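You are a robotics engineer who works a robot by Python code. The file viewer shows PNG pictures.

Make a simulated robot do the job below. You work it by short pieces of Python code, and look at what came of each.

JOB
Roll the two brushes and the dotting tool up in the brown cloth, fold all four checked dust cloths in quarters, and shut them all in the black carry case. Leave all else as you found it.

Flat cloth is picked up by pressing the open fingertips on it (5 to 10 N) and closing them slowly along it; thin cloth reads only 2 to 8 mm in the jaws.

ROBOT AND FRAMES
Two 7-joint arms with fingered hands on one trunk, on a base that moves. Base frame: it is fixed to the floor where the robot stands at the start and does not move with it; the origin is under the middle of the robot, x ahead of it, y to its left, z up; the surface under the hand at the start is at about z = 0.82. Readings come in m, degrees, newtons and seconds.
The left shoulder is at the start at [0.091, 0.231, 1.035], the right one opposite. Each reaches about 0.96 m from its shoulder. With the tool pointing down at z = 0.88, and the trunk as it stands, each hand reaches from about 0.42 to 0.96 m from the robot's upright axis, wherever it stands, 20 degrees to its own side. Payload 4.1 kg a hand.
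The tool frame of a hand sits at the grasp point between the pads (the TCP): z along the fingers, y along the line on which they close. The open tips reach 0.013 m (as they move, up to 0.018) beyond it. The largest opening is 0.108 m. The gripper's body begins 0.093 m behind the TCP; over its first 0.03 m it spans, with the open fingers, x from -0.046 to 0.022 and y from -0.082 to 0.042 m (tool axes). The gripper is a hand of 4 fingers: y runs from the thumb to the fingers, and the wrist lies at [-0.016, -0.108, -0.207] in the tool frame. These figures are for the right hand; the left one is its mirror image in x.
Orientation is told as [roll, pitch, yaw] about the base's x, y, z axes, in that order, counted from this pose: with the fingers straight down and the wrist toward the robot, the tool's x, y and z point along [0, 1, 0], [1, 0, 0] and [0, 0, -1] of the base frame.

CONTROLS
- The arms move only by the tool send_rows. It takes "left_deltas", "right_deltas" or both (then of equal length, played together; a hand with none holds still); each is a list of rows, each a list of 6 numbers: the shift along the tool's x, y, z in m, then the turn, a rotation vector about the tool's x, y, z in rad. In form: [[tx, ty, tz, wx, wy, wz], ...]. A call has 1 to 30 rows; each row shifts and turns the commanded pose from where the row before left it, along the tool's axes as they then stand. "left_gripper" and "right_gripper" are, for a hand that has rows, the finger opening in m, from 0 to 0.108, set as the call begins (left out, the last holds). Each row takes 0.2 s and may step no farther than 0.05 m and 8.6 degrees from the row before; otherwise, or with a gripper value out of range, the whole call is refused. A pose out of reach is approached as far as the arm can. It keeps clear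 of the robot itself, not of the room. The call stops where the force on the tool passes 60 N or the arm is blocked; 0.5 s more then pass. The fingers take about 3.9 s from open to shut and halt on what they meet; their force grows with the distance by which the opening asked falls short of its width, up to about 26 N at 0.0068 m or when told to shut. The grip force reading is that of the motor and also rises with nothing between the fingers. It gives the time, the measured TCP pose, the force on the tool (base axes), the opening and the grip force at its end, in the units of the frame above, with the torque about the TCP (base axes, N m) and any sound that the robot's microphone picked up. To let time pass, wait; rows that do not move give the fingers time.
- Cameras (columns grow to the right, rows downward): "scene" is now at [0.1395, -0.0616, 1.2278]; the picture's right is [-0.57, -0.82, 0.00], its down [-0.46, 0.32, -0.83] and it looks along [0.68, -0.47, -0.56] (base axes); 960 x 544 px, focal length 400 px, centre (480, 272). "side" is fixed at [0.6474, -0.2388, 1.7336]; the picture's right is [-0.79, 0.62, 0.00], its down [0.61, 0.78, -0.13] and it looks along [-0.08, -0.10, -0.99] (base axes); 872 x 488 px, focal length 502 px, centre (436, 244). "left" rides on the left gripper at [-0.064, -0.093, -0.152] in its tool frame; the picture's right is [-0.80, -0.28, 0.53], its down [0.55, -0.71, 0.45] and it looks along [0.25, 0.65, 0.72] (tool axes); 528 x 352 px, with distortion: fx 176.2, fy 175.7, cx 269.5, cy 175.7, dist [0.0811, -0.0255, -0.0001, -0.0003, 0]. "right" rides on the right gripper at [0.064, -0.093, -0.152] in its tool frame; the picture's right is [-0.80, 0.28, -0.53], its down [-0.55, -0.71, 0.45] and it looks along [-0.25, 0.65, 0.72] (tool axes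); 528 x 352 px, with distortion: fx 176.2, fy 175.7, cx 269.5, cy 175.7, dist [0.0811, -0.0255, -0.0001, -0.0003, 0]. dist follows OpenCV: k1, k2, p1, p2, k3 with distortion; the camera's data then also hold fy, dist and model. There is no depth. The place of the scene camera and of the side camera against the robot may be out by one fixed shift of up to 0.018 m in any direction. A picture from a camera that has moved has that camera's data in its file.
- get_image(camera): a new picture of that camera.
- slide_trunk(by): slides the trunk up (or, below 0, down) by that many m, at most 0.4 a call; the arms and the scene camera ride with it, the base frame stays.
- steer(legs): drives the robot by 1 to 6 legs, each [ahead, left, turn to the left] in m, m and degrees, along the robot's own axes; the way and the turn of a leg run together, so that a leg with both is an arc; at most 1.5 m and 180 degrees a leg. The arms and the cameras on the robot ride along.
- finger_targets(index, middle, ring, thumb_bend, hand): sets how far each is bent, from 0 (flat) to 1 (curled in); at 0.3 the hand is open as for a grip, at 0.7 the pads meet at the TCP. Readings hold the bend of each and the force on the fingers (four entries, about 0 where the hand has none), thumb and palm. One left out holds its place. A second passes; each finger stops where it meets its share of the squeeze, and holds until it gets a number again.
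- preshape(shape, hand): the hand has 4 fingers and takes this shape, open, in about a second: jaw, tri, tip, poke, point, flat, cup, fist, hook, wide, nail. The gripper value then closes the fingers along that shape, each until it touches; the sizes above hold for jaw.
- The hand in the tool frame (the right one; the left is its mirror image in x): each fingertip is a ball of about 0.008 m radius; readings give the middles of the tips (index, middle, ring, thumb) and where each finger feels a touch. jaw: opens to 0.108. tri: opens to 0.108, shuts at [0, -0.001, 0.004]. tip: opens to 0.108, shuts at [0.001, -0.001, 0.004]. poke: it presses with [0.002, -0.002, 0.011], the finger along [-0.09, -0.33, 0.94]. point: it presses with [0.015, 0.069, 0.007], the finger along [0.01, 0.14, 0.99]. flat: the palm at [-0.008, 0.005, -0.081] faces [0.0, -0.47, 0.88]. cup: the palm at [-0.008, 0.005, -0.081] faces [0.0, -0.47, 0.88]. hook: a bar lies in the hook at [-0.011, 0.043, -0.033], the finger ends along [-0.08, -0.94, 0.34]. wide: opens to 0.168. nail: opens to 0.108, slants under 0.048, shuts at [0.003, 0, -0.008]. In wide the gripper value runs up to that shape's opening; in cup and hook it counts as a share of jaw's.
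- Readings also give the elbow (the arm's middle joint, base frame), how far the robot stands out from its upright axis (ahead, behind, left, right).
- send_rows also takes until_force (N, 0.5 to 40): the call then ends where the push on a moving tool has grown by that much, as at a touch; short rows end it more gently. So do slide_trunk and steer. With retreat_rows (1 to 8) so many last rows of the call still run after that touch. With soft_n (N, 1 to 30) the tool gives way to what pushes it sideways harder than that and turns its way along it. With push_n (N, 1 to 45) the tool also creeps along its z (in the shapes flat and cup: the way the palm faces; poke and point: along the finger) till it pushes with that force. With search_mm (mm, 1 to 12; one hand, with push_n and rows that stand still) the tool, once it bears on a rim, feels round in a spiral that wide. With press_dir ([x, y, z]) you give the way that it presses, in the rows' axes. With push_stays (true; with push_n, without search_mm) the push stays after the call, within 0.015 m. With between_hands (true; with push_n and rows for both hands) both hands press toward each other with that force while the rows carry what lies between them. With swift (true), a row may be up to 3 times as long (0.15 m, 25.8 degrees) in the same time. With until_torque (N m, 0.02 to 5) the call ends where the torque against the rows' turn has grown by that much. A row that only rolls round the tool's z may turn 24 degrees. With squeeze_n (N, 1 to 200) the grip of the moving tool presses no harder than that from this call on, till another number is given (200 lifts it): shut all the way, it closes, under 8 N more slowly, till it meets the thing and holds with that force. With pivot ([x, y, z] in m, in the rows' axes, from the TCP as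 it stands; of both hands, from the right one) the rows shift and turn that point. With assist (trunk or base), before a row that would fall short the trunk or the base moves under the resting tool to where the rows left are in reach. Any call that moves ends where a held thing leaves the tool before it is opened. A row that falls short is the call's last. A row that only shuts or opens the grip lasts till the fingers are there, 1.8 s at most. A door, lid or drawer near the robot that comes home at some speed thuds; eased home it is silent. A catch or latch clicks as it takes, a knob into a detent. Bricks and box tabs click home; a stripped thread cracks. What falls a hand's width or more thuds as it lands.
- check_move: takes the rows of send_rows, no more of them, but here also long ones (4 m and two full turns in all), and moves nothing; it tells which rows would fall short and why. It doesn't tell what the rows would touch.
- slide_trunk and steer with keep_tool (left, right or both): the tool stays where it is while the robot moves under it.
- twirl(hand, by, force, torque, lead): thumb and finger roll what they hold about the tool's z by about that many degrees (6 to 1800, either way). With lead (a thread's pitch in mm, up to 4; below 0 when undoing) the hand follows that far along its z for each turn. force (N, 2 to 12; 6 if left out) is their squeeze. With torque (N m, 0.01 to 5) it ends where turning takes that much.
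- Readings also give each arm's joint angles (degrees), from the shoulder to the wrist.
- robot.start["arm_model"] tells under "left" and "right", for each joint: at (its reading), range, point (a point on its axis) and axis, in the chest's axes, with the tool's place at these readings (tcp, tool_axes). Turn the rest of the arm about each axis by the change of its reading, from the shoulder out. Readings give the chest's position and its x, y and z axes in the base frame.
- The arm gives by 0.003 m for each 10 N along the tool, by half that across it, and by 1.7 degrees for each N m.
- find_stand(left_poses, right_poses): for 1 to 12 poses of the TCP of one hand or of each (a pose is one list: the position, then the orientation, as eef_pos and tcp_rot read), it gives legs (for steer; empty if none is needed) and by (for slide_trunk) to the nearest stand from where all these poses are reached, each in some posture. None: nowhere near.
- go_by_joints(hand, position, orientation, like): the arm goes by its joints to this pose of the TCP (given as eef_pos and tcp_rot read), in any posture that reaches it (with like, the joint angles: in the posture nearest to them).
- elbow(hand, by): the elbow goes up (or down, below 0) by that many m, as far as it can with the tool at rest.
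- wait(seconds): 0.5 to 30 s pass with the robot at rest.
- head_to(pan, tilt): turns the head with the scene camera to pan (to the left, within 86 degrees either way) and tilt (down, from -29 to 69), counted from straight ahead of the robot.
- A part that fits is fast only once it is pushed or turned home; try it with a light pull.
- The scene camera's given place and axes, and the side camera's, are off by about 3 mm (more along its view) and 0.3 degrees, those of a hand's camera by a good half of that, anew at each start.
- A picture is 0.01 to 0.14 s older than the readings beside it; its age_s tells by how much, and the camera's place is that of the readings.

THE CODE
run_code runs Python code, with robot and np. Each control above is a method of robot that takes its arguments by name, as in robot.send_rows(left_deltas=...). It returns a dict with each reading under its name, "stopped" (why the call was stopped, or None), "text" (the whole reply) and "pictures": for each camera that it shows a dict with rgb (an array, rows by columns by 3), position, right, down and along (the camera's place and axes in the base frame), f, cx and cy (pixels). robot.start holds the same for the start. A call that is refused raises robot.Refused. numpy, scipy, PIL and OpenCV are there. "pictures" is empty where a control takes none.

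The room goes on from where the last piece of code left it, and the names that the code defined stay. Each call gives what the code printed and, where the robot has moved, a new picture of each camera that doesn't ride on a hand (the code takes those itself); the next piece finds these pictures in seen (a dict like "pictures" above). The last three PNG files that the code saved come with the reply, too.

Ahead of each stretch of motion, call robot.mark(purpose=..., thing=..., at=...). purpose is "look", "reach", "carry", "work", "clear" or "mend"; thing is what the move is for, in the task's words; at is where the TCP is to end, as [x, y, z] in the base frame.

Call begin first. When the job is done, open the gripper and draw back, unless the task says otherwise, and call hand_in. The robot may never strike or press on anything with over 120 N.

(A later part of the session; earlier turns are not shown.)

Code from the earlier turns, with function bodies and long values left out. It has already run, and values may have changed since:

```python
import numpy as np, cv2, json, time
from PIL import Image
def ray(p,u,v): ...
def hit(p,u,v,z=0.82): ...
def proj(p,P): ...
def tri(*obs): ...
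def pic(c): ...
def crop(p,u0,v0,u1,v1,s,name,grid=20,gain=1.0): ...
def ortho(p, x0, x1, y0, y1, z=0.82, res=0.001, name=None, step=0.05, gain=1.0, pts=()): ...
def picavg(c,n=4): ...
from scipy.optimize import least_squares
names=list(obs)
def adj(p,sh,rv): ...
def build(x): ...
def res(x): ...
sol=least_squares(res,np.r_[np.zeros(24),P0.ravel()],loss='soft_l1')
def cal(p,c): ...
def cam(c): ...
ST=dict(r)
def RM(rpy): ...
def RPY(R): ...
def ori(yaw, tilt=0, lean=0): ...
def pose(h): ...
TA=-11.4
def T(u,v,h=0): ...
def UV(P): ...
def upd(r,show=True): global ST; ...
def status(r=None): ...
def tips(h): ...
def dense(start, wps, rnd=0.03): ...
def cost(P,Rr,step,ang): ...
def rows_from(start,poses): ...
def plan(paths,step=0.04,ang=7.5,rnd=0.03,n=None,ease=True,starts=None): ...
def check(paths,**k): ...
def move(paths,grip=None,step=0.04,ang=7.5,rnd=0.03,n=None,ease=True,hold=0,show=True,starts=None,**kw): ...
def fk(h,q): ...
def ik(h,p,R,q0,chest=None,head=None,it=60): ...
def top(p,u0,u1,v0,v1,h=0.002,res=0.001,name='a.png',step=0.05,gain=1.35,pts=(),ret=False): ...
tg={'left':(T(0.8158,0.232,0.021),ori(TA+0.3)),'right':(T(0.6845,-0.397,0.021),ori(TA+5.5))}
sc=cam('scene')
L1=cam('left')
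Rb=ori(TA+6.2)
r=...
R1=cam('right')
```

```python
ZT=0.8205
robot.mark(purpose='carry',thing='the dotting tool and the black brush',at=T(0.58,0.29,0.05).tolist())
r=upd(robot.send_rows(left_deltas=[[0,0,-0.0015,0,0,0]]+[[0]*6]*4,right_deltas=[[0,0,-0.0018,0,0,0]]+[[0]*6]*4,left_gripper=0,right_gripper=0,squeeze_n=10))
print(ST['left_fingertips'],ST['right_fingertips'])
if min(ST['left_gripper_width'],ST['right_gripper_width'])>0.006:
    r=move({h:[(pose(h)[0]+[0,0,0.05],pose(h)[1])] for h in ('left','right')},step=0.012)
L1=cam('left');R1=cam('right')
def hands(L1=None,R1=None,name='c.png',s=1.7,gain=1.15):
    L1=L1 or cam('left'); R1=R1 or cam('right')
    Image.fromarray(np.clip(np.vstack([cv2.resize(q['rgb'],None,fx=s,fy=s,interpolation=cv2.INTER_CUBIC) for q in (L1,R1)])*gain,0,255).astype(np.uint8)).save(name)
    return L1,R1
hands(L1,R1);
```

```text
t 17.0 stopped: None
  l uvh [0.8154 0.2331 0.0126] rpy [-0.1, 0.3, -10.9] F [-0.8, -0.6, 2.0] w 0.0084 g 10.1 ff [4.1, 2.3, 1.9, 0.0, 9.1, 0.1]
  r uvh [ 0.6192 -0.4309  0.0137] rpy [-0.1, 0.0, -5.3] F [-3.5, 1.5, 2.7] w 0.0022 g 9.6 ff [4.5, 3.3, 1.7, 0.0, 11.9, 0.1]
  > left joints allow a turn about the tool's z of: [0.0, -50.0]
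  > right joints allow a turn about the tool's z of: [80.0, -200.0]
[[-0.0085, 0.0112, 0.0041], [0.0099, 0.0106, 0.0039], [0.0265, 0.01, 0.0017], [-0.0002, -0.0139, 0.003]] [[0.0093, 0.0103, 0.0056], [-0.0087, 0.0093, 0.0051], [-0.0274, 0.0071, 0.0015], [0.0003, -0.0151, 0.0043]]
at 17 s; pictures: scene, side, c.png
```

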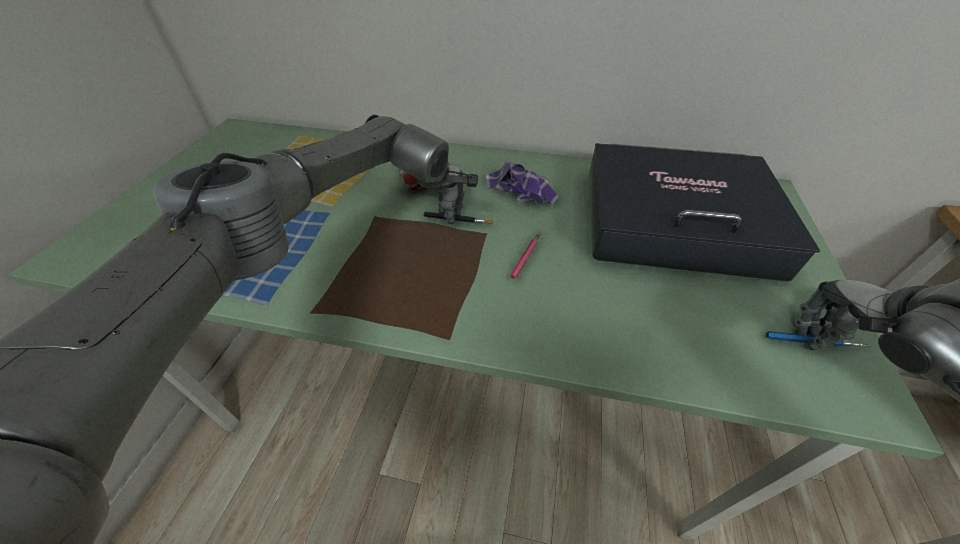

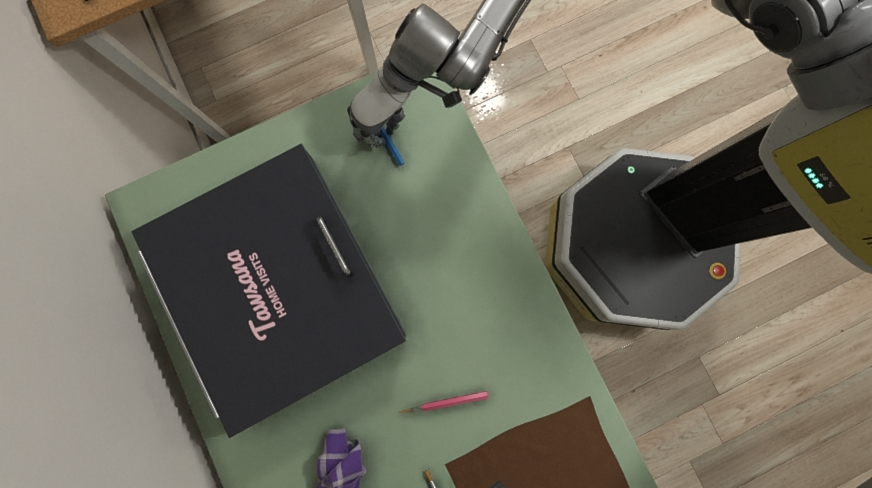

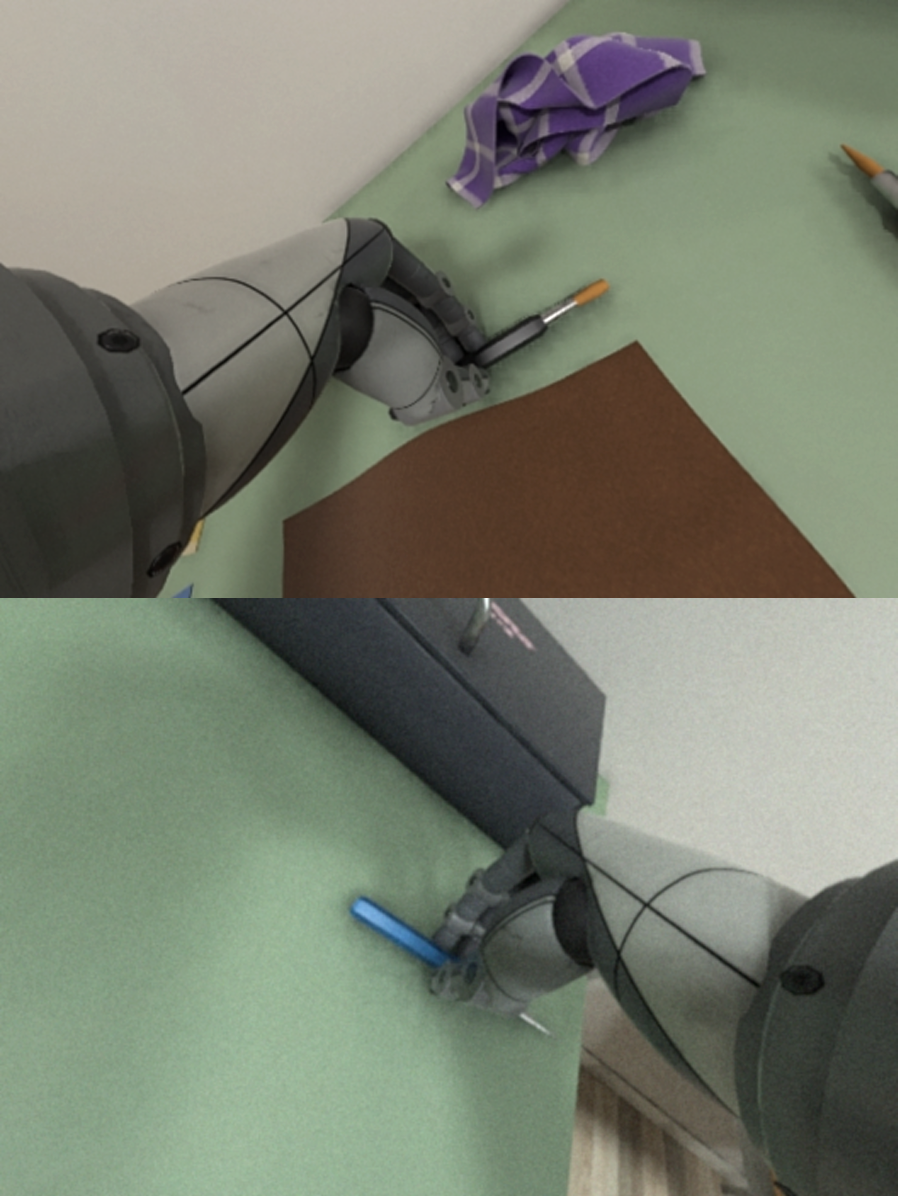

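```python
r=move({h:[(pose(h)[0]+[0,0,0.045],pose(h)[1])] for h in ('left','right')},step=0.008)
print(ST['left_fingertips'],ST['right_fingertips'])
hands();
```

```text
t 18.9 stopped: None
  l uvh [0.8157 0.233  0.0568] rpy [-0.2, 0.3, -10.9] F [-0.5, -0.2, -0.8] w 0.0084 g 10.1 ff [5.1, 2.9, 0.9, 0.1, 9.0, 0.1]
  r uvh [ 0.6195 -0.4309  0.057 ] rpy [0.1, 0.0, -4.9] F [0.7, 1.7, -2.7] w 0.0031 g 9.6 ff [6.2, 3.0, 1.2, 0.1, 10.5, 0.0]
  > left joints allow a turn about the tool's z of: [0.0, -50.0]
  > right joints allow a turn about the tool's z of: [130.0, -200.0]
[[-0.0085, 0.0119, 0.004], [0.0093, 0.0108, 0.0037], [0.027, 0.0094, -0.0001], [-0.0001, -0.0141, 0.0033]] [[0.0082, 0.0094, 0.0049], [-0.0104, 0.0093, 0.0047], [-0.028, 0.0062, 0.0001], [0.0003, -0.0151, 0.0043]]
at 19 s; pictures: scene, side, c.png
```

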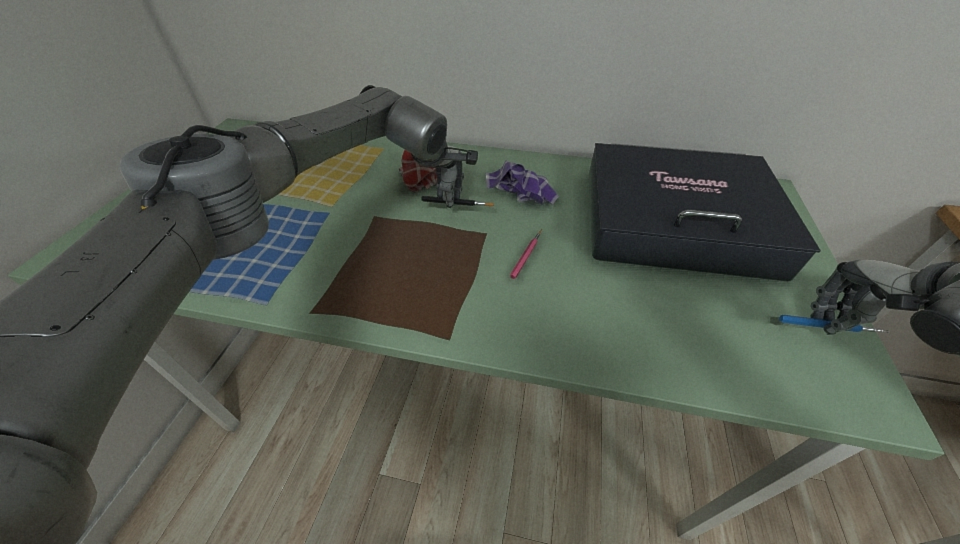

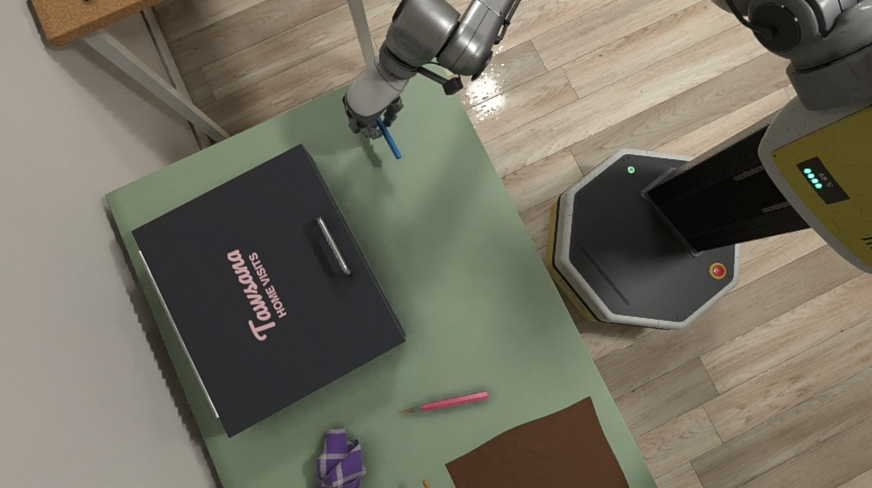

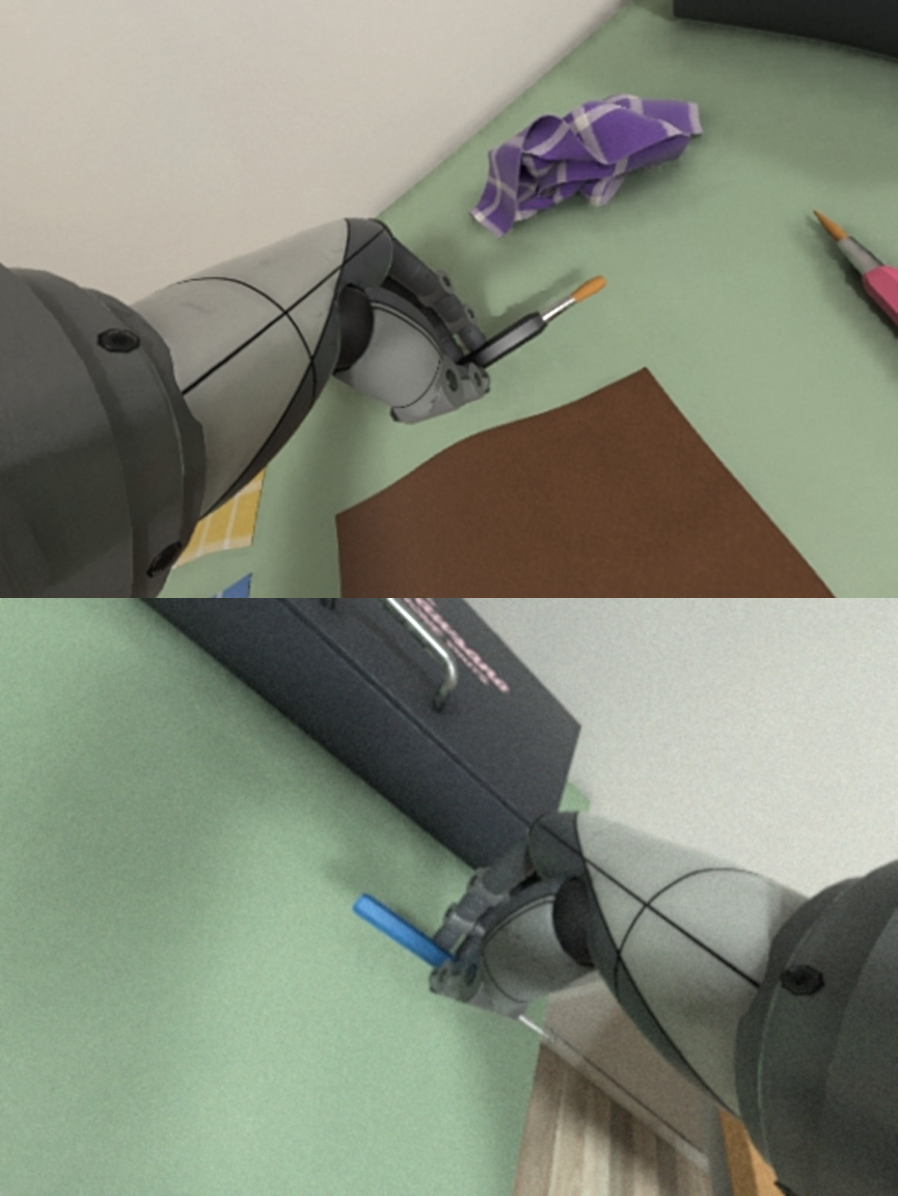

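```python
def leg_to(u,v,head=TA):
    x,y,th=ST['robot x, y, heading']; d=T(u,v)[:2]-[x,y]; a=np.radians(th); dth=np.radians(head-th)
    d=np.array([[np.cos(a),np.sin(a)],[-np.sin(a),np.cos(a)]])@d
    if abs(dth)>1e-4:
        V=np.array([[np.sin(dth),-(1-np.cos(dth))],[1-np.cos(dth),np.sin(dth)]])/dth; d=np.linalg.solve(V,d)
    return [float(d[0]),float(d[1]),float(np.degrees(dth))]
def base(): x,y,th=ST['robot x, y, heading']; return np.r_[UV([x,y])[:2],th-TA]
robot.mark(purpose='carry',thing='the dotting tool and the black brush',at=T(0.594,0.29,0.015).tolist())
lg=leg_to(0.04,0.28); print(lg)
r=upd(robot.steer(legs=[lg],keep_tool='left')); print(base(),ST['left_joint angles'],ST['right_joint angles'])
sc=cam('scene'); top(sc,0.42,1.18,-0.2,0.9,res=0.001)
L1,R1=hands()
```

```text
[0.07071146361629274, 0.2761451502786999, -11.6]
t 25.7 stopped: None
  l uvh [0.8152 0.2331 0.0565] rpy [0.1, 0.4, -10.9] F [-2.3, 0.5, -0.5] w 0.0084 g 9.9 ff [5.0, 2.5, 1.3, 0.0, 8.7, 0.0]
  r uvh [ 0.5655 -0.2657  0.0567] rpy [0.1, 0.0, -16.3] F [0.0, 1.0, -1.9] w 0.0037 g 9.6 ff [5.4, 2.9, 1.1, 0.0, 9.8, 0.1]
[0.0416 0.2778 0.    ] [85.8, 20.3, -83.6, 54.6, -119.0, 58.5, -116.9] [-6.6, 68.8, 1.2, 117.8, 50.0, -62.5, 32.2]
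at 26 s; pictures: scene, side, a.png, c.png
```

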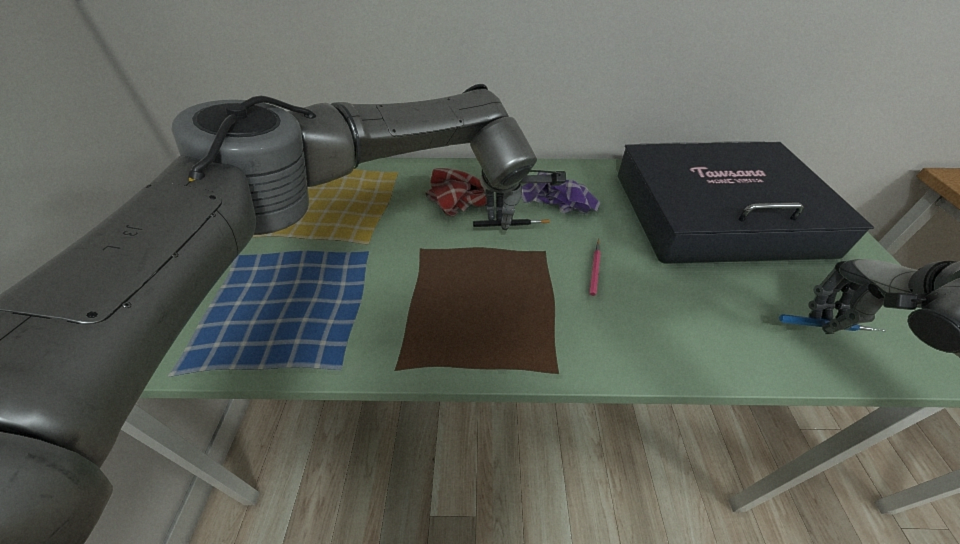

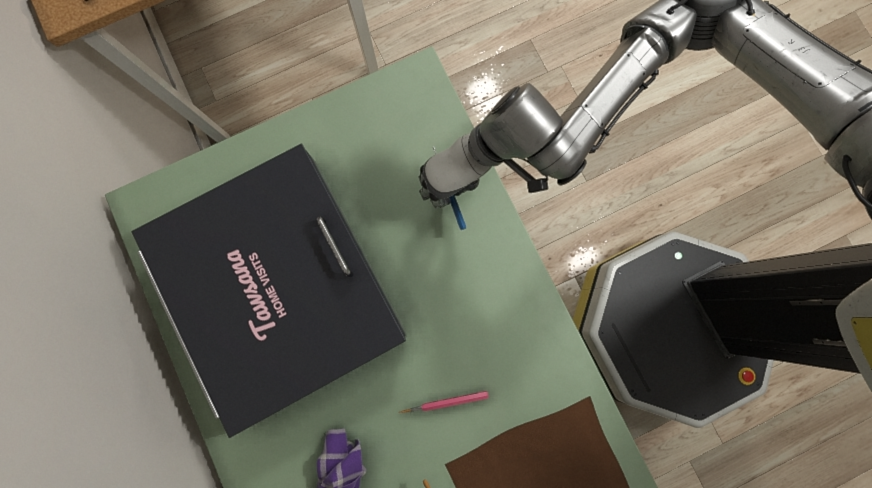

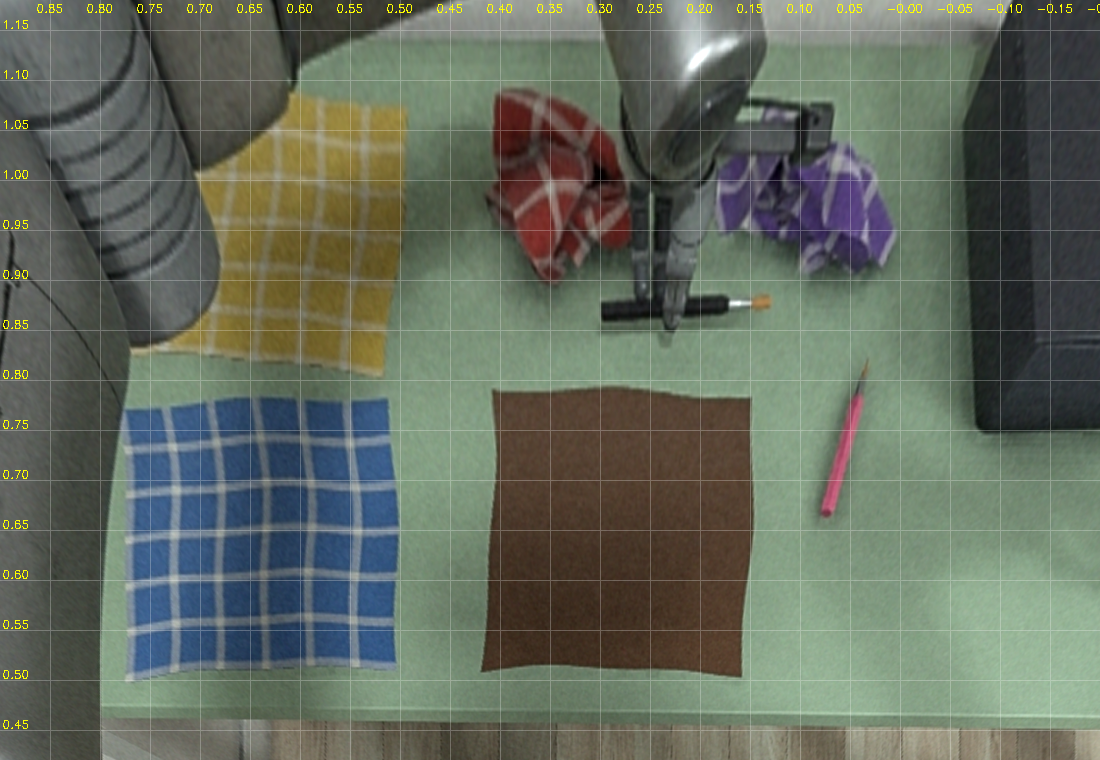

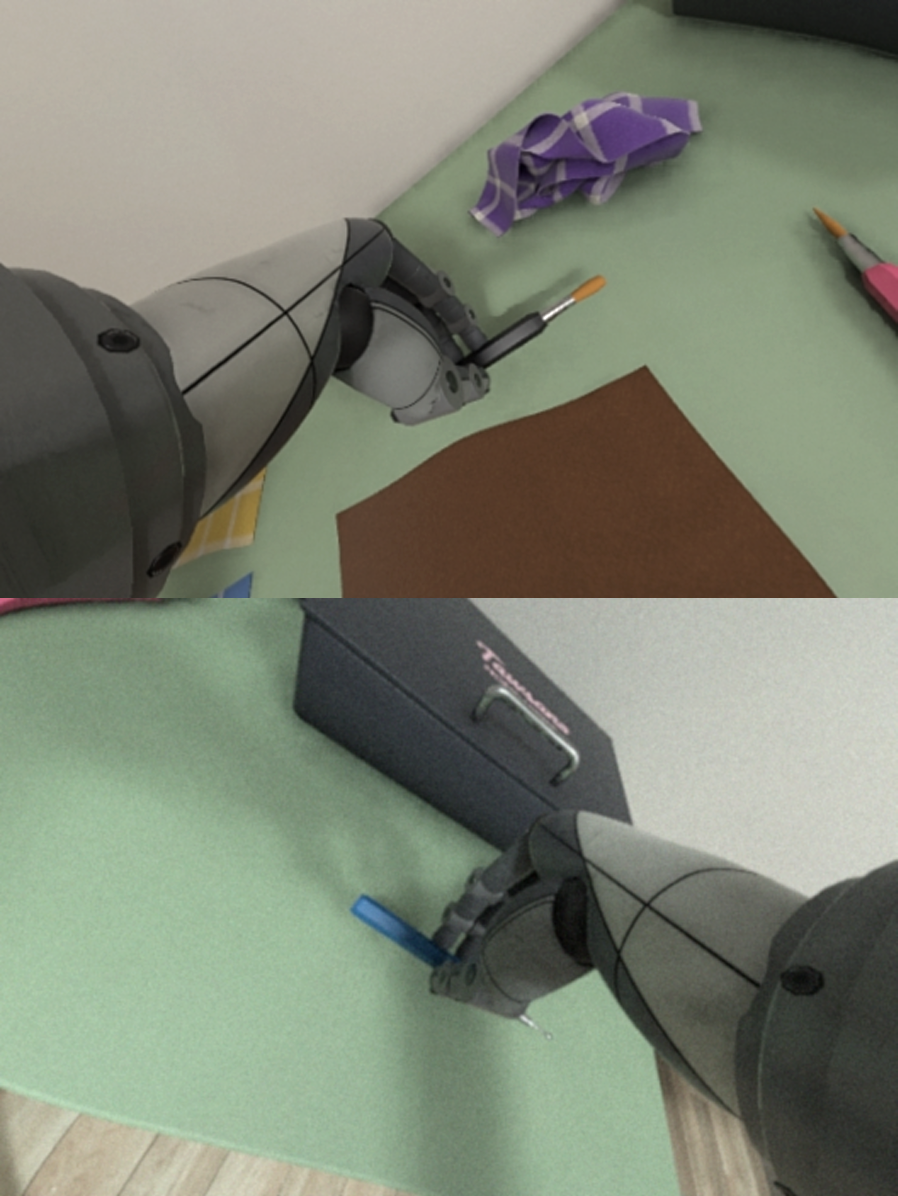

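```python
hz={'pinktip':0.0063,'pinkneck':0.0063,'pinkend':0.0063,'browncorner':0.002,'blacktip':0.0063,'blackneck':0.0063,'blackend':0.0063,'blueend':0.0063,'blueneck':0.0063,'bluetip':0.0063,'tabFR':0.0}
def res2(x):
    P=x[24:].reshape(-1,3)
    return np.r_[res(x),[(P[names.index(n)][2]-ZT-h)/0.0007 for n,h in hz.items()]]
sol2=least_squares(res2,sol.x,loss='soft_l1'); print(sol2.x[:24].reshape(-1,6))
PT=dict(zip(names,sol2.x[24:].reshape(-1,3)))
for n_ in PT: print(n_,UV(PT[n_]))
x=sol2.x
CAL={'scene':(x[0:3].copy(),x[3:6].copy()),'side':(x[6:9].copy(),x[9:12].copy()),'left':(np.zeros(3),x[15:18].copy()),'right':(np.zeros(3),x[21:24].copy())}
sc=cam('scene');sd=cam('side');L1=cam('left');R1=cam('right')
top(sc,0.76,0.88,0.10,0.34,h=0.0505,res=0.0003,name='a.png',step=0.02)
top(sd,0.50,0.62,-0.40,-0.16,h=0.0505,res=0.0003,name='b.png',step=0.02)
a=np.array(Image.open('a.png'));b=np.array(Image.open('b.png'))
top(L1,0.76,0.88,0.10,0.34,h=0.0505,res=0.0003,name='a.png',step=0.02)
top(sc,0.50,0.62,-0.40,-0.16,h=0.0505,res=0.0003,name='b.png',step=0.02)
c=np.array(Image.open('a.png'));d=np.array(Image.open('b.png'))
Image.fromarray(np.vstack([a[:400,:800],c[:400,:800]])).save('a.png');Image.fromarray(np.vstack([b[:400,:800],d[:400,:800]])).save('b.png')
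```

```text
[[-0.0047  0.0069  0.0045 -0.009   0.001  -0.0001]
 [-0.0037  0.008   0.0004 -0.0023  0.0013 -0.0067]
 [ 0.0004  0.0007 -0.0003 -0.0013  0.0001  0.0004]
 [-0.0002 -0.0012 -0.0007 -0.0032  0.0021  0.003 ]]
pinktip [0.8134 0.0337 0.0065]
pinkneck [0.7749 0.0437 0.0071]
pinkend [0.6612 0.0754 0.0067]
browncorner [0.7805 0.1478 0.0017]
blacktip [0.8167 0.1414 0.0058]
blackneck [0.8165 0.1825 0.0062]
blackend [0.8177 0.2994 0.0064]
lidBL [ 1.0595 -0.0626  0.0837]
lidBR [ 1.0727 -0.4389  0.0853]
lidFR [ 0.7566 -0.4518  0.0832]
lidFL [ 0.7438 -0.0746  0.0835]
blueend [ 0.6792 -0.3341  0.0061]
blueneck [ 0.6907 -0.4509  0.0063]
bluetip [ 0.6947 -0.4897  0.0064]
hL [ 0.7752 -0.2148  0.1175]
hR [ 0.7796 -0.3093  0.1172]
postL [ 0.7817 -0.2117  0.0837]
postR [ 0.787  -0.3133  0.0831]
tabFR [ 0.4544 -0.5501 -0.0001]
at 26 s; pictures: a.png, b.png
```

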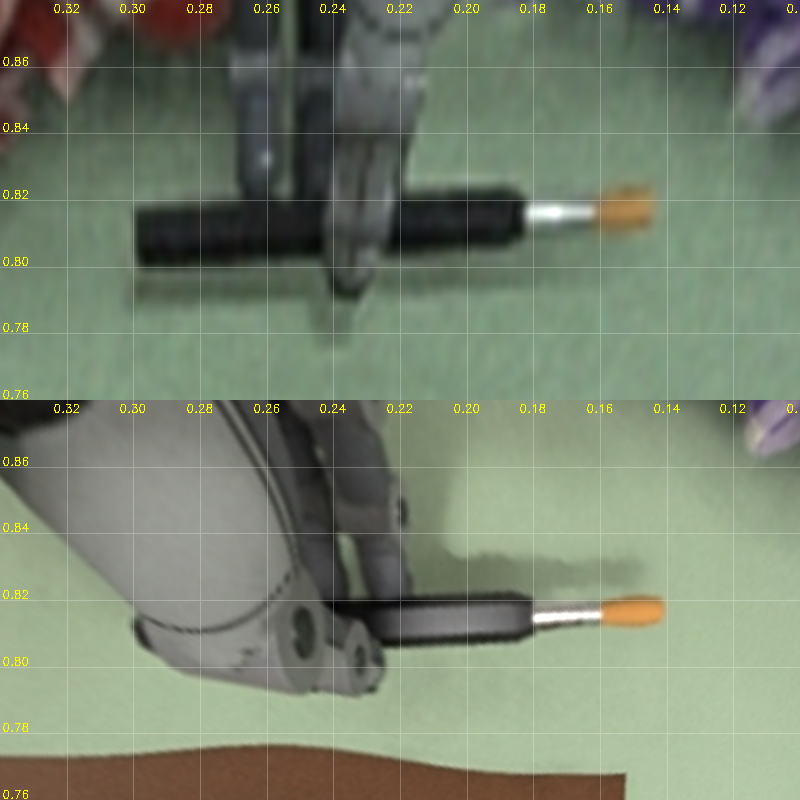

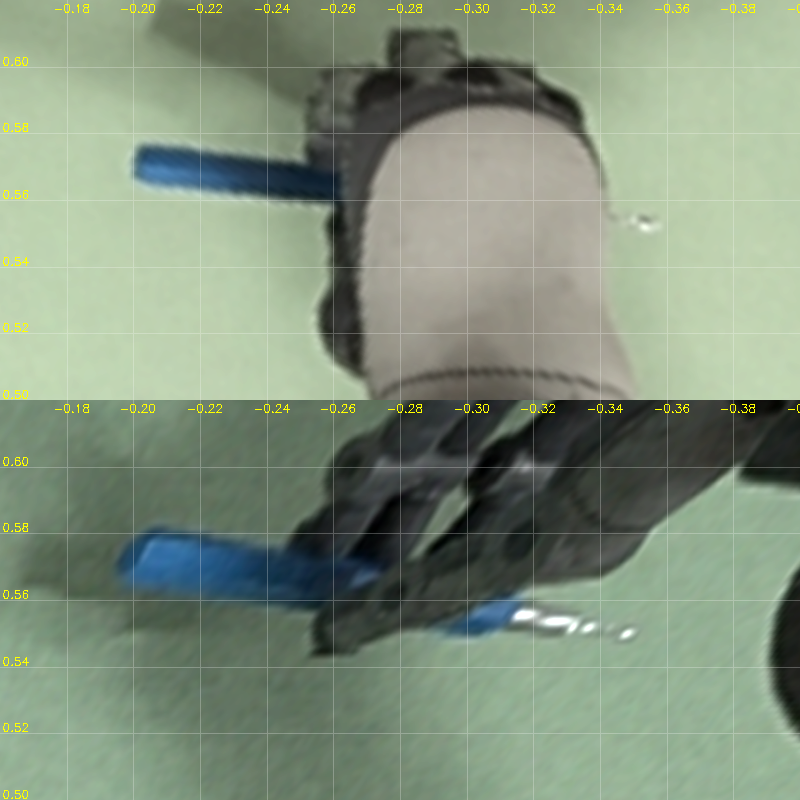

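```python
robot.mark(purpose='carry',thing='the black brush',at=T(0.626,0.296,0.016).tolist())
r=upd(robot.elbow(hand='left',by=-0.14)); print(ST['left_joint angles'],ST['left_elbow'])
RL=ori(TA-4.5); RR=ori(TA-0.1)
paths={'left':[(T(0.64,0.293,0.055),RL),(T(0.626,0.296,0.0165),RL)],'right':[(T(0.58,-0.03,0.06),RR),(T(0.585,0.02,0.06),RR)]}
c=check(paths,step=0.035)
if 'every row' in c['text']:
    r=move(paths,step=0.035,hold=1); print(ST['left_joint angles'],ST['right_joint angles'])
hands();
```

```text
t 27.4 stopped: None
  l uvh [0.8149 0.2333 0.0563] rpy [0.0, 0.5, -10.9] F [-2.5, 0.1, -0.1] w 0.0081 g 10.0 ff [4.7, 3.0, 0.9, 0.1, 8.4, 0.0]
  r uvh [ 0.5655 -0.2657  0.0567] rpy [0.1, 0.0, -16.3] F [-0.6, 0.9, -2.0] w 0.004 g 10.1 ff [5.3, 2.9, 1.0, 0.1, 9.7, 0.0]
[63.0, 10.1, -32.2, 60.6, -160.7, 78.6, -139.2] [0.57, 0.393, 1.04]
10 rows: every row is in reach
left fingertips at the last pose, as now bent (base frame): [[0.681, 0.155, 0.832], [0.686, 0.172, 0.832], [0.689, 0.191, 0.836], [0.659, 0.17, 0.833]]
right fingertips at the last pose, as now bent (base frame): [[0.588, -0.09, 0.876], [0.584, -0.107, 0.875], [0.577, -0.124, 0.88], [0.563, -0.093, 0.876]]
t 30.8 stopped: None
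  l uvh [0.6268 0.2957 0.0156] rpy [0.1, 0.0, -15.9] F [-2.2, 0.7, -0.9] w 0.009 g 10.4 ff [4.8, 2.5, 0.9, 0.0, 8.5, 0.0]
  r uvh [0.5848 0.0203 0.0598] rpy [-0.1, 0.0, -11.2] F [-1.8, 1.8, -3.2] w 0.0047 g 9.8 ff [5.4, 3.1, 1.3, 0.1, 9.9, 0.1]
  > left joints allow a turn about the tool's z of: [50.0, -300.0]
  > right joints allow a turn about the tool's z of: [30.0, -250.0]
[52.8, 31.6, -53.2, 106.0, -150.9, 88.6, -115.7] [20.2, 48.2, -31.6, 134.7, 24.7, -92.0, 55.6]
at 31 s; pictures: scene, side, c.png
```

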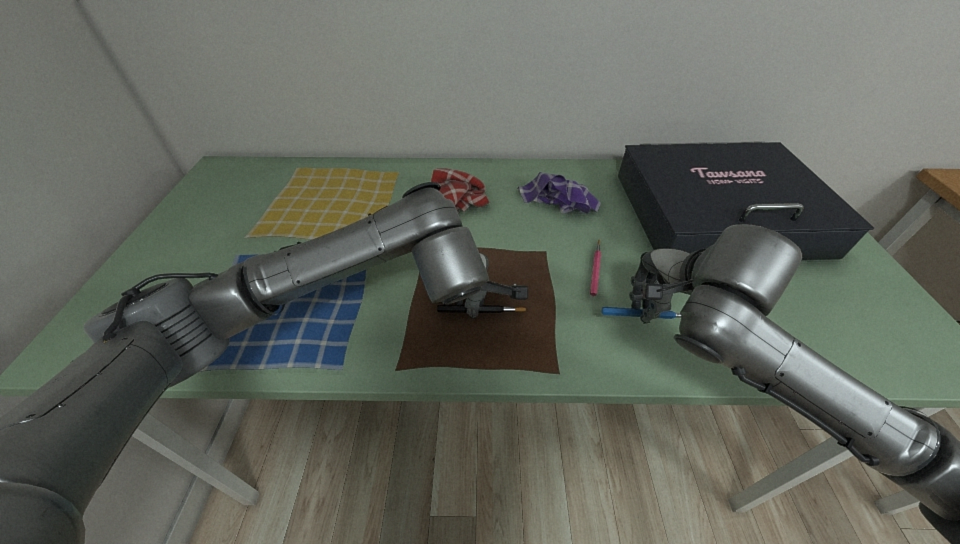

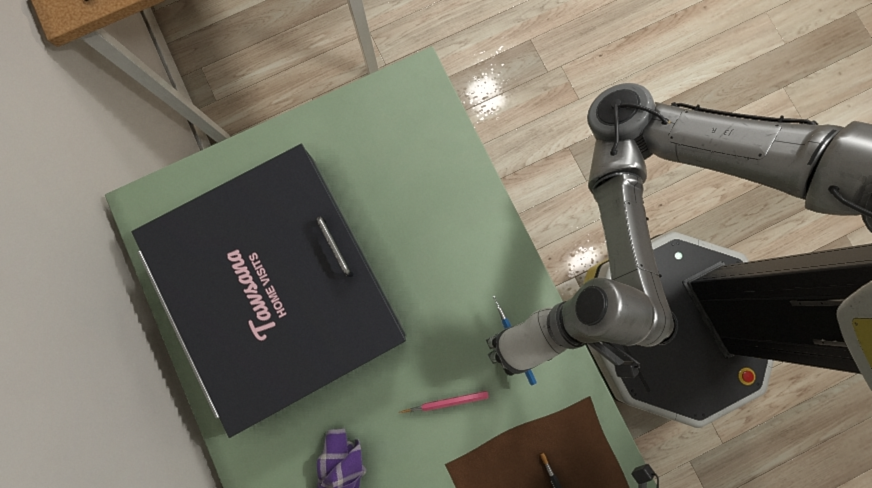

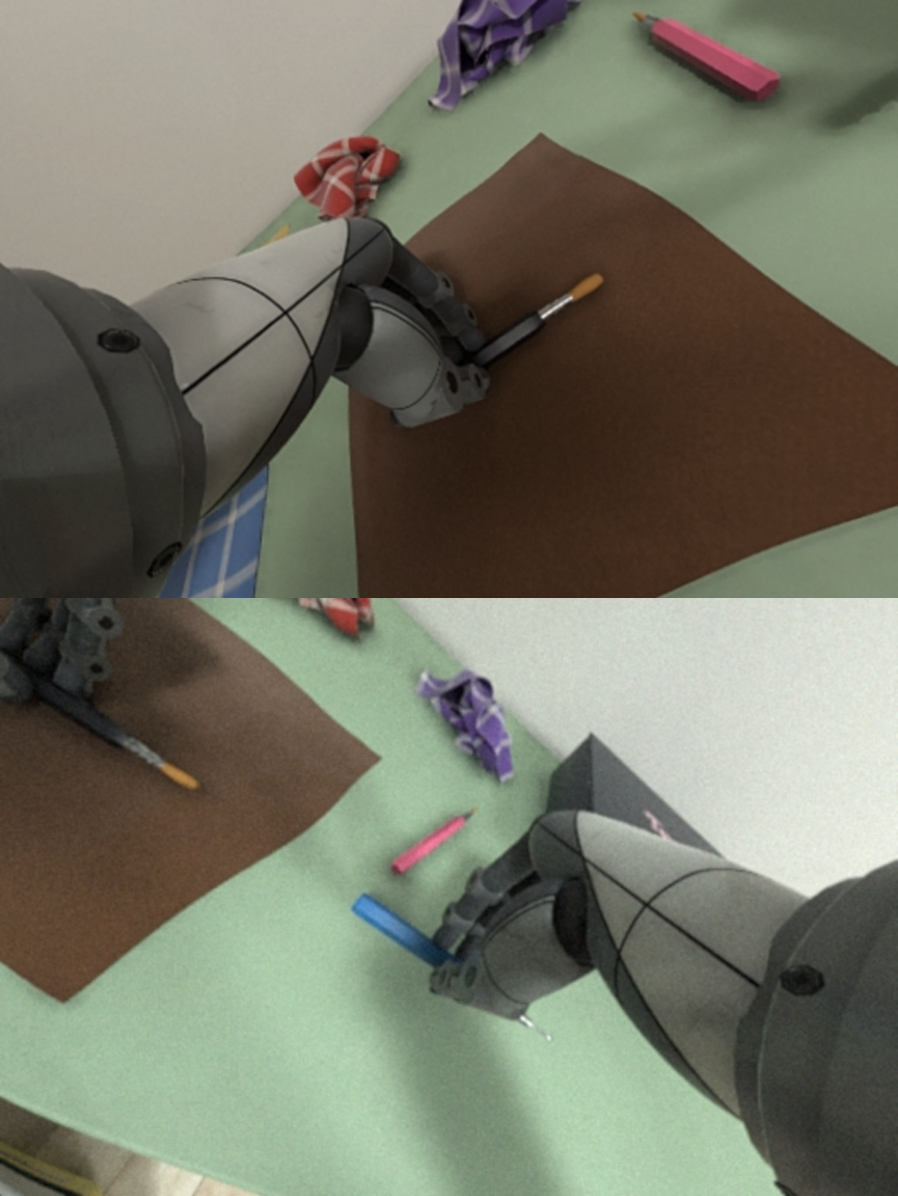

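```python
def grip(n=3,show=False,**g):
    a={}
    for h,w in g.items():
        if h in('left','right'): a[h+'_deltas']=[[0.]*6]*n; a[h+'_gripper']=float(w)
        else: a[h]=w
    return upd(robot.send_rows(**a),show)
robot.mark(purpose='clear',thing='the black brush',at=T(0.56,0.52,0.07).tolist())
grip(n=1,left=0.022,show=True)
robot.mark(purpose='carry',thing='the dotting tool',at=T(0.594,0.296,0.016).tolist())
pl=pose('left')[0]
paths={'left':[(pl+[0,0,0.045],RL),(T(0.58,0.53,0.07),ori(TA-8))],'right':[(T(0.586,0.03,0.06),RR),(T(0.594,0.294,0.05),RR)]}
c=check(paths,step=0.035)
if 'every row' in c['text']:
    r=move(paths,step=0.035); print(ST['left_joint angles'],ST['right_joint angles'])
L1,R1=hands()
top(L1,0.5,0.7,0.14,0.44,h=0.008,res=0.0005,name='a.png',step=0.02)
top(R1,0.5,0.7,0.14,0.44,h=0.008,res=0.0005,name='b.png',step=0.02)
```

```text
t 32.3 stopped: None
  l uvh [0.6268 0.2958 0.0157] rpy [0.1, 0.0, -15.9] F [-2.2, 0.1, -0.8] w 0.0229 g 0.1 ff [0.1, 0.1, 0.0, 0.1, 0.1, 0.0]
  r uvh [0.5847 0.0204 0.0599] rpy [-0.1, 0.0, -11.2] F [-1.8, 2.3, -3.2] w 0.0043 g 10.1 ff [5.2, 3.0, 1.2, 0.0, 9.7, 0.0]
  > left joints allow a turn about the tool's z of: [50.0, -300.0]
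10 rows: every row is in reach
left fingertips at the last pose, as now bent (base frame): [[0.688, 0.39, 0.886], [0.693, 0.409, 0.886], [0.7, 0.425, 0.89], [0.655, 0.413, 0.887]]
right fingertips at the last pose, as now bent (base frame): [[0.653, 0.177, 0.866], [0.649, 0.159, 0.865], [0.641, 0.142, 0.87], [0.627, 0.173, 0.866]]
t 35.6 stopped: None
  l uvh [0.5796 0.5302 0.0693] rpy [-0.2, -0.1, -19.5] F [-1.1, 1.1, -0.7] w 0.0226 g 0.0 ff [0.0, 0.1, 0.1, 0.1, 0.0, 0.0]
  r uvh [0.5953 0.2936 0.0495] rpy [-0.1, 0.1, -11.7] F [-0.4, 2.1, -1.5] w 0.0047 g 9.5 ff [5.6, 3.0, 1.1, 0.0, 9.8, 0.0]
  > left joints allow a turn about the tool's z of: [30.0, -320.0]
  > right joints allow a turn about the tool's z of: [10.0, -260.0]
[38.3, 69.4, -39.4, 122.2, -130.1, 70.1, -129.5] [40.5, 15.4, -56.2, 117.1, 8.7, -108.3, 70.6]
at 36 s; pictures: scene, side, c.png, a.png, b.png
```

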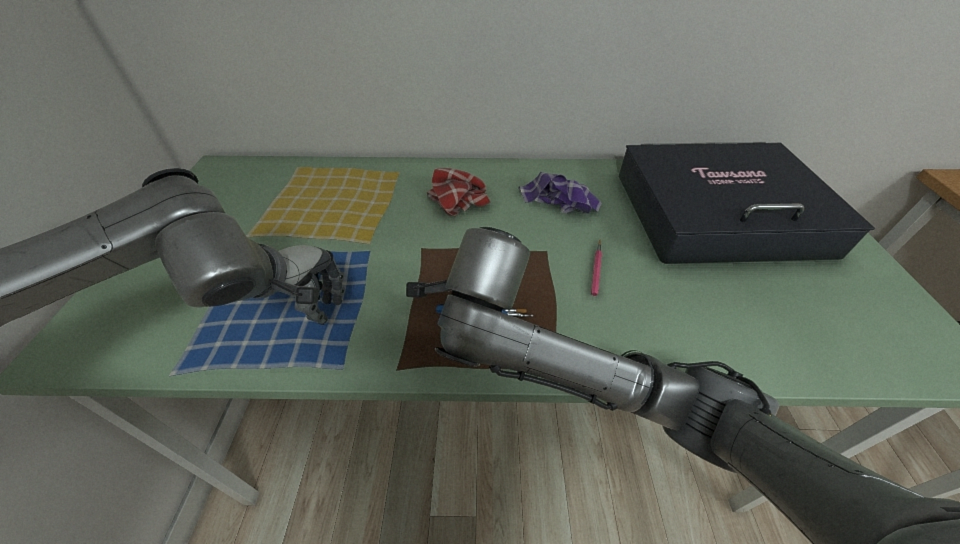

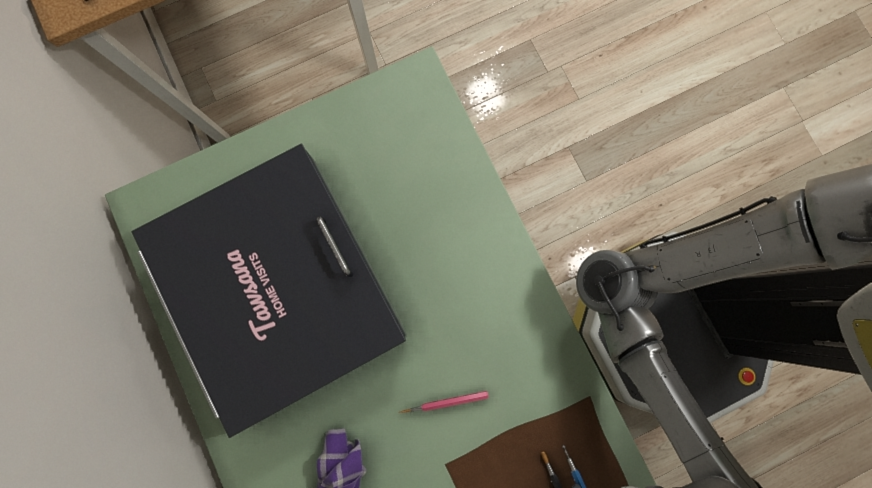

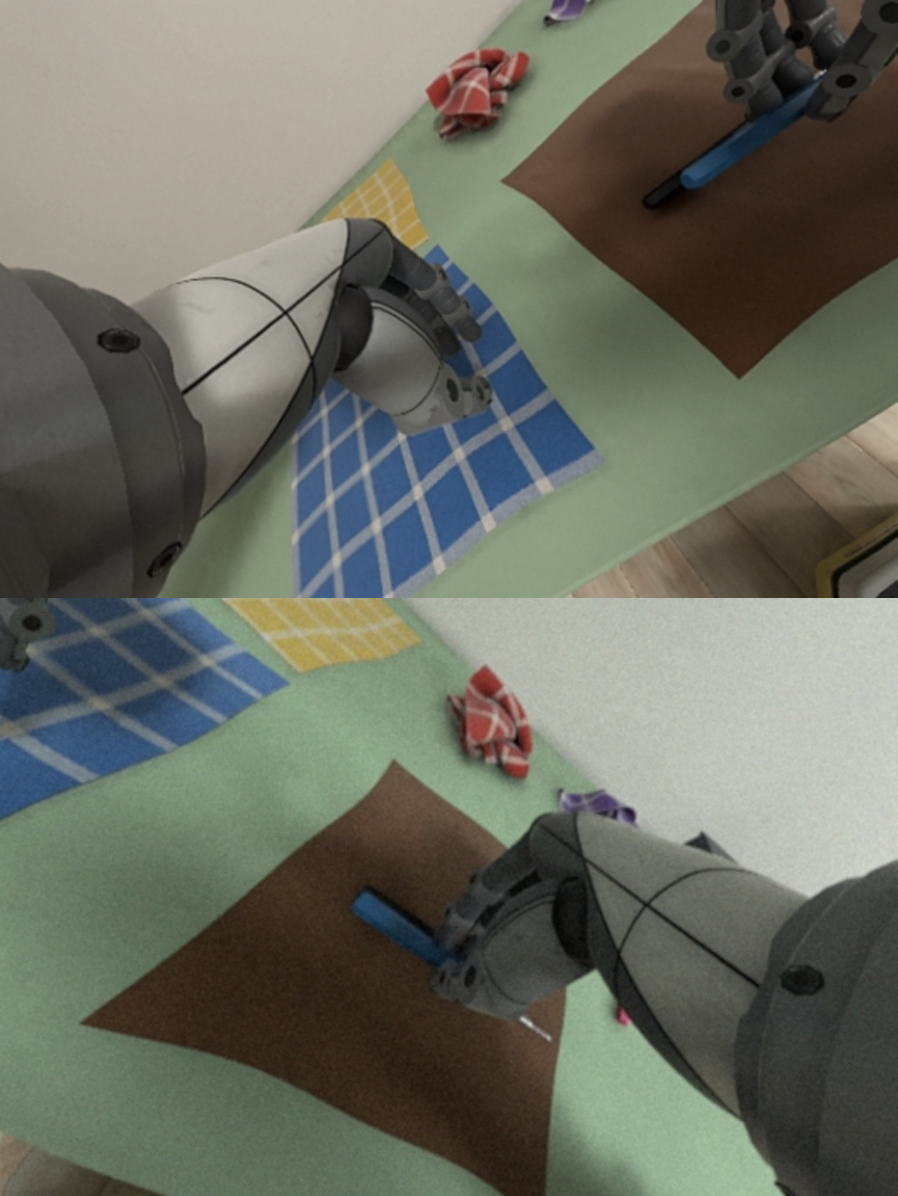

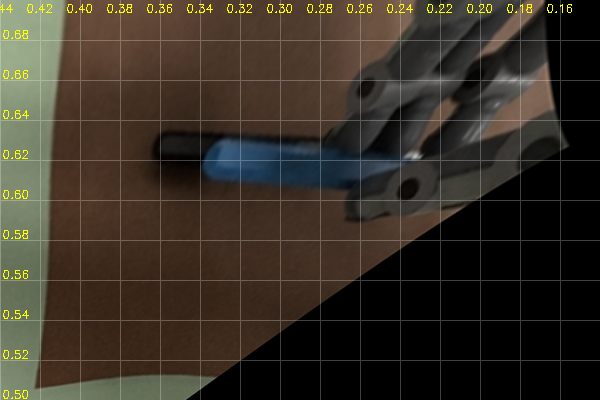

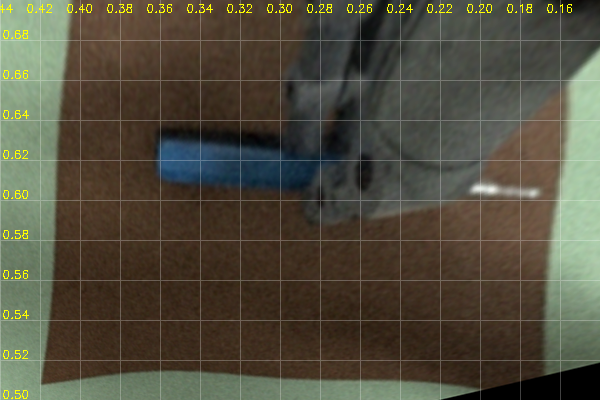

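```python
r=move({'right':[(T(0.5935,0.295,0.0168),RR)]},step=0.012)
robot.mark(purpose='clear',thing='the dotting tool',at=T(0.5935,0.295,0.06).tolist())
grip(n=1,right=0.017,show=True)
pP=T(0.7228,0.0582); RP=ori(TA+74.4)
robot.mark(purpose='reach',thing='the pink brush',at=(pP+[0,0,0.013]).tolist())
r=move({'right':[(T(0.5935,0.295,0.04),RR)]},step=0.015,ease=False,show=False)
paths={'right':[(T(0.62,0.24,0.075),ori(TA+15)),(pP+[0,0,0.07],RP),(pP+[0,0,0.045],RP)]}
c=check(paths)
if 'every row' in c['text']:
    r=move(paths,grip={'right':0.03}); print(ST['right_joint angles'])
L1,R1=hands()
top(cam('scene'),0.48,0.85,0.0,0.44,h=0.008,res=0.0005,name='a.png',step=0.02,gain=1.6)
top(R1,0.62,0.85,-0.05,0.2,h=0.0063,res=0.0005,name='b.png',step=0.02)
```

```text
t 36.9 stopped: None
  l uvh [0.5796 0.5304 0.0693] rpy [-0.2, -0.1, -19.5] F [-1.2, 1.0, -1.0] w 0.0226 g 0.0 ff [0.0, 0.0, 0.1, 0.0, 0.0, 0.0]
  r uvh [0.5936 0.2958 0.0171] rpy [-0.1, 0.1, -11.6] F [-0.6, 1.2, -1.1] w 0.0043 g 9.8 ff [5.3, 3.1, 1.0, 0.0, 9.4, 0.0]
  > right joints allow a turn about the tool's z of: [20.0, -260.0]
t 38.2 stopped: None
  l uvh [0.5796 0.5304 0.0693] rpy [-0.2, -0.1, -19.5] F [-1.0, 0.7, -1.0] w 0.0226 g 0.1 ff [0.0, 0.0, 0.0, 0.0, 0.0, 0.1]
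  r uvh [0.5937 0.2956 0.0173] rpy [-0.1, 0.1, -11.7] F [-0.5, 1.4, -0.7] w 0.0146 g 0.0 ff [0.0, 0.3, 0.0, 0.1, 0.1, 0.1]
  > right joints allow a turn about the tool's z of: [20.0, -260.0]
12 rows: every row is in reach
right fingertips at the last pose, as now bent (base frame): [[0.72, -0.068, 0.862], [0.737, -0.076, 0.861], [0.753, -0.085, 0.866], [0.713, -0.101, 0.862]]
t 41.9 stopped: None
  l uvh [0.5796 0.5297 0.0696] rpy [-0.2, -0.1, -19.5] F [-1.5, -0.4, -1.3] w 0.0226 g 0.0 ff [0.0, 0.0, 0.0, 0.0, 0.0, 0.0]
  r uvh [0.7238 0.0574 0.0459] rpy [0.1, 0.0, 63.2] F [1.7, -2.6, -0.1] w 0.0301 g 0.1 ff [0.1, 0.0, 0.1, 0.0, 0.0, 0.1]
  > right joints allow a turn about the tool's z of: [130.0, -140.0]
[46.7, 47.6, -36.9, 91.0, 86.7, -71.9, -36.7]
at 42 s; pictures: scene, side, c.png, a.png, b.png
```

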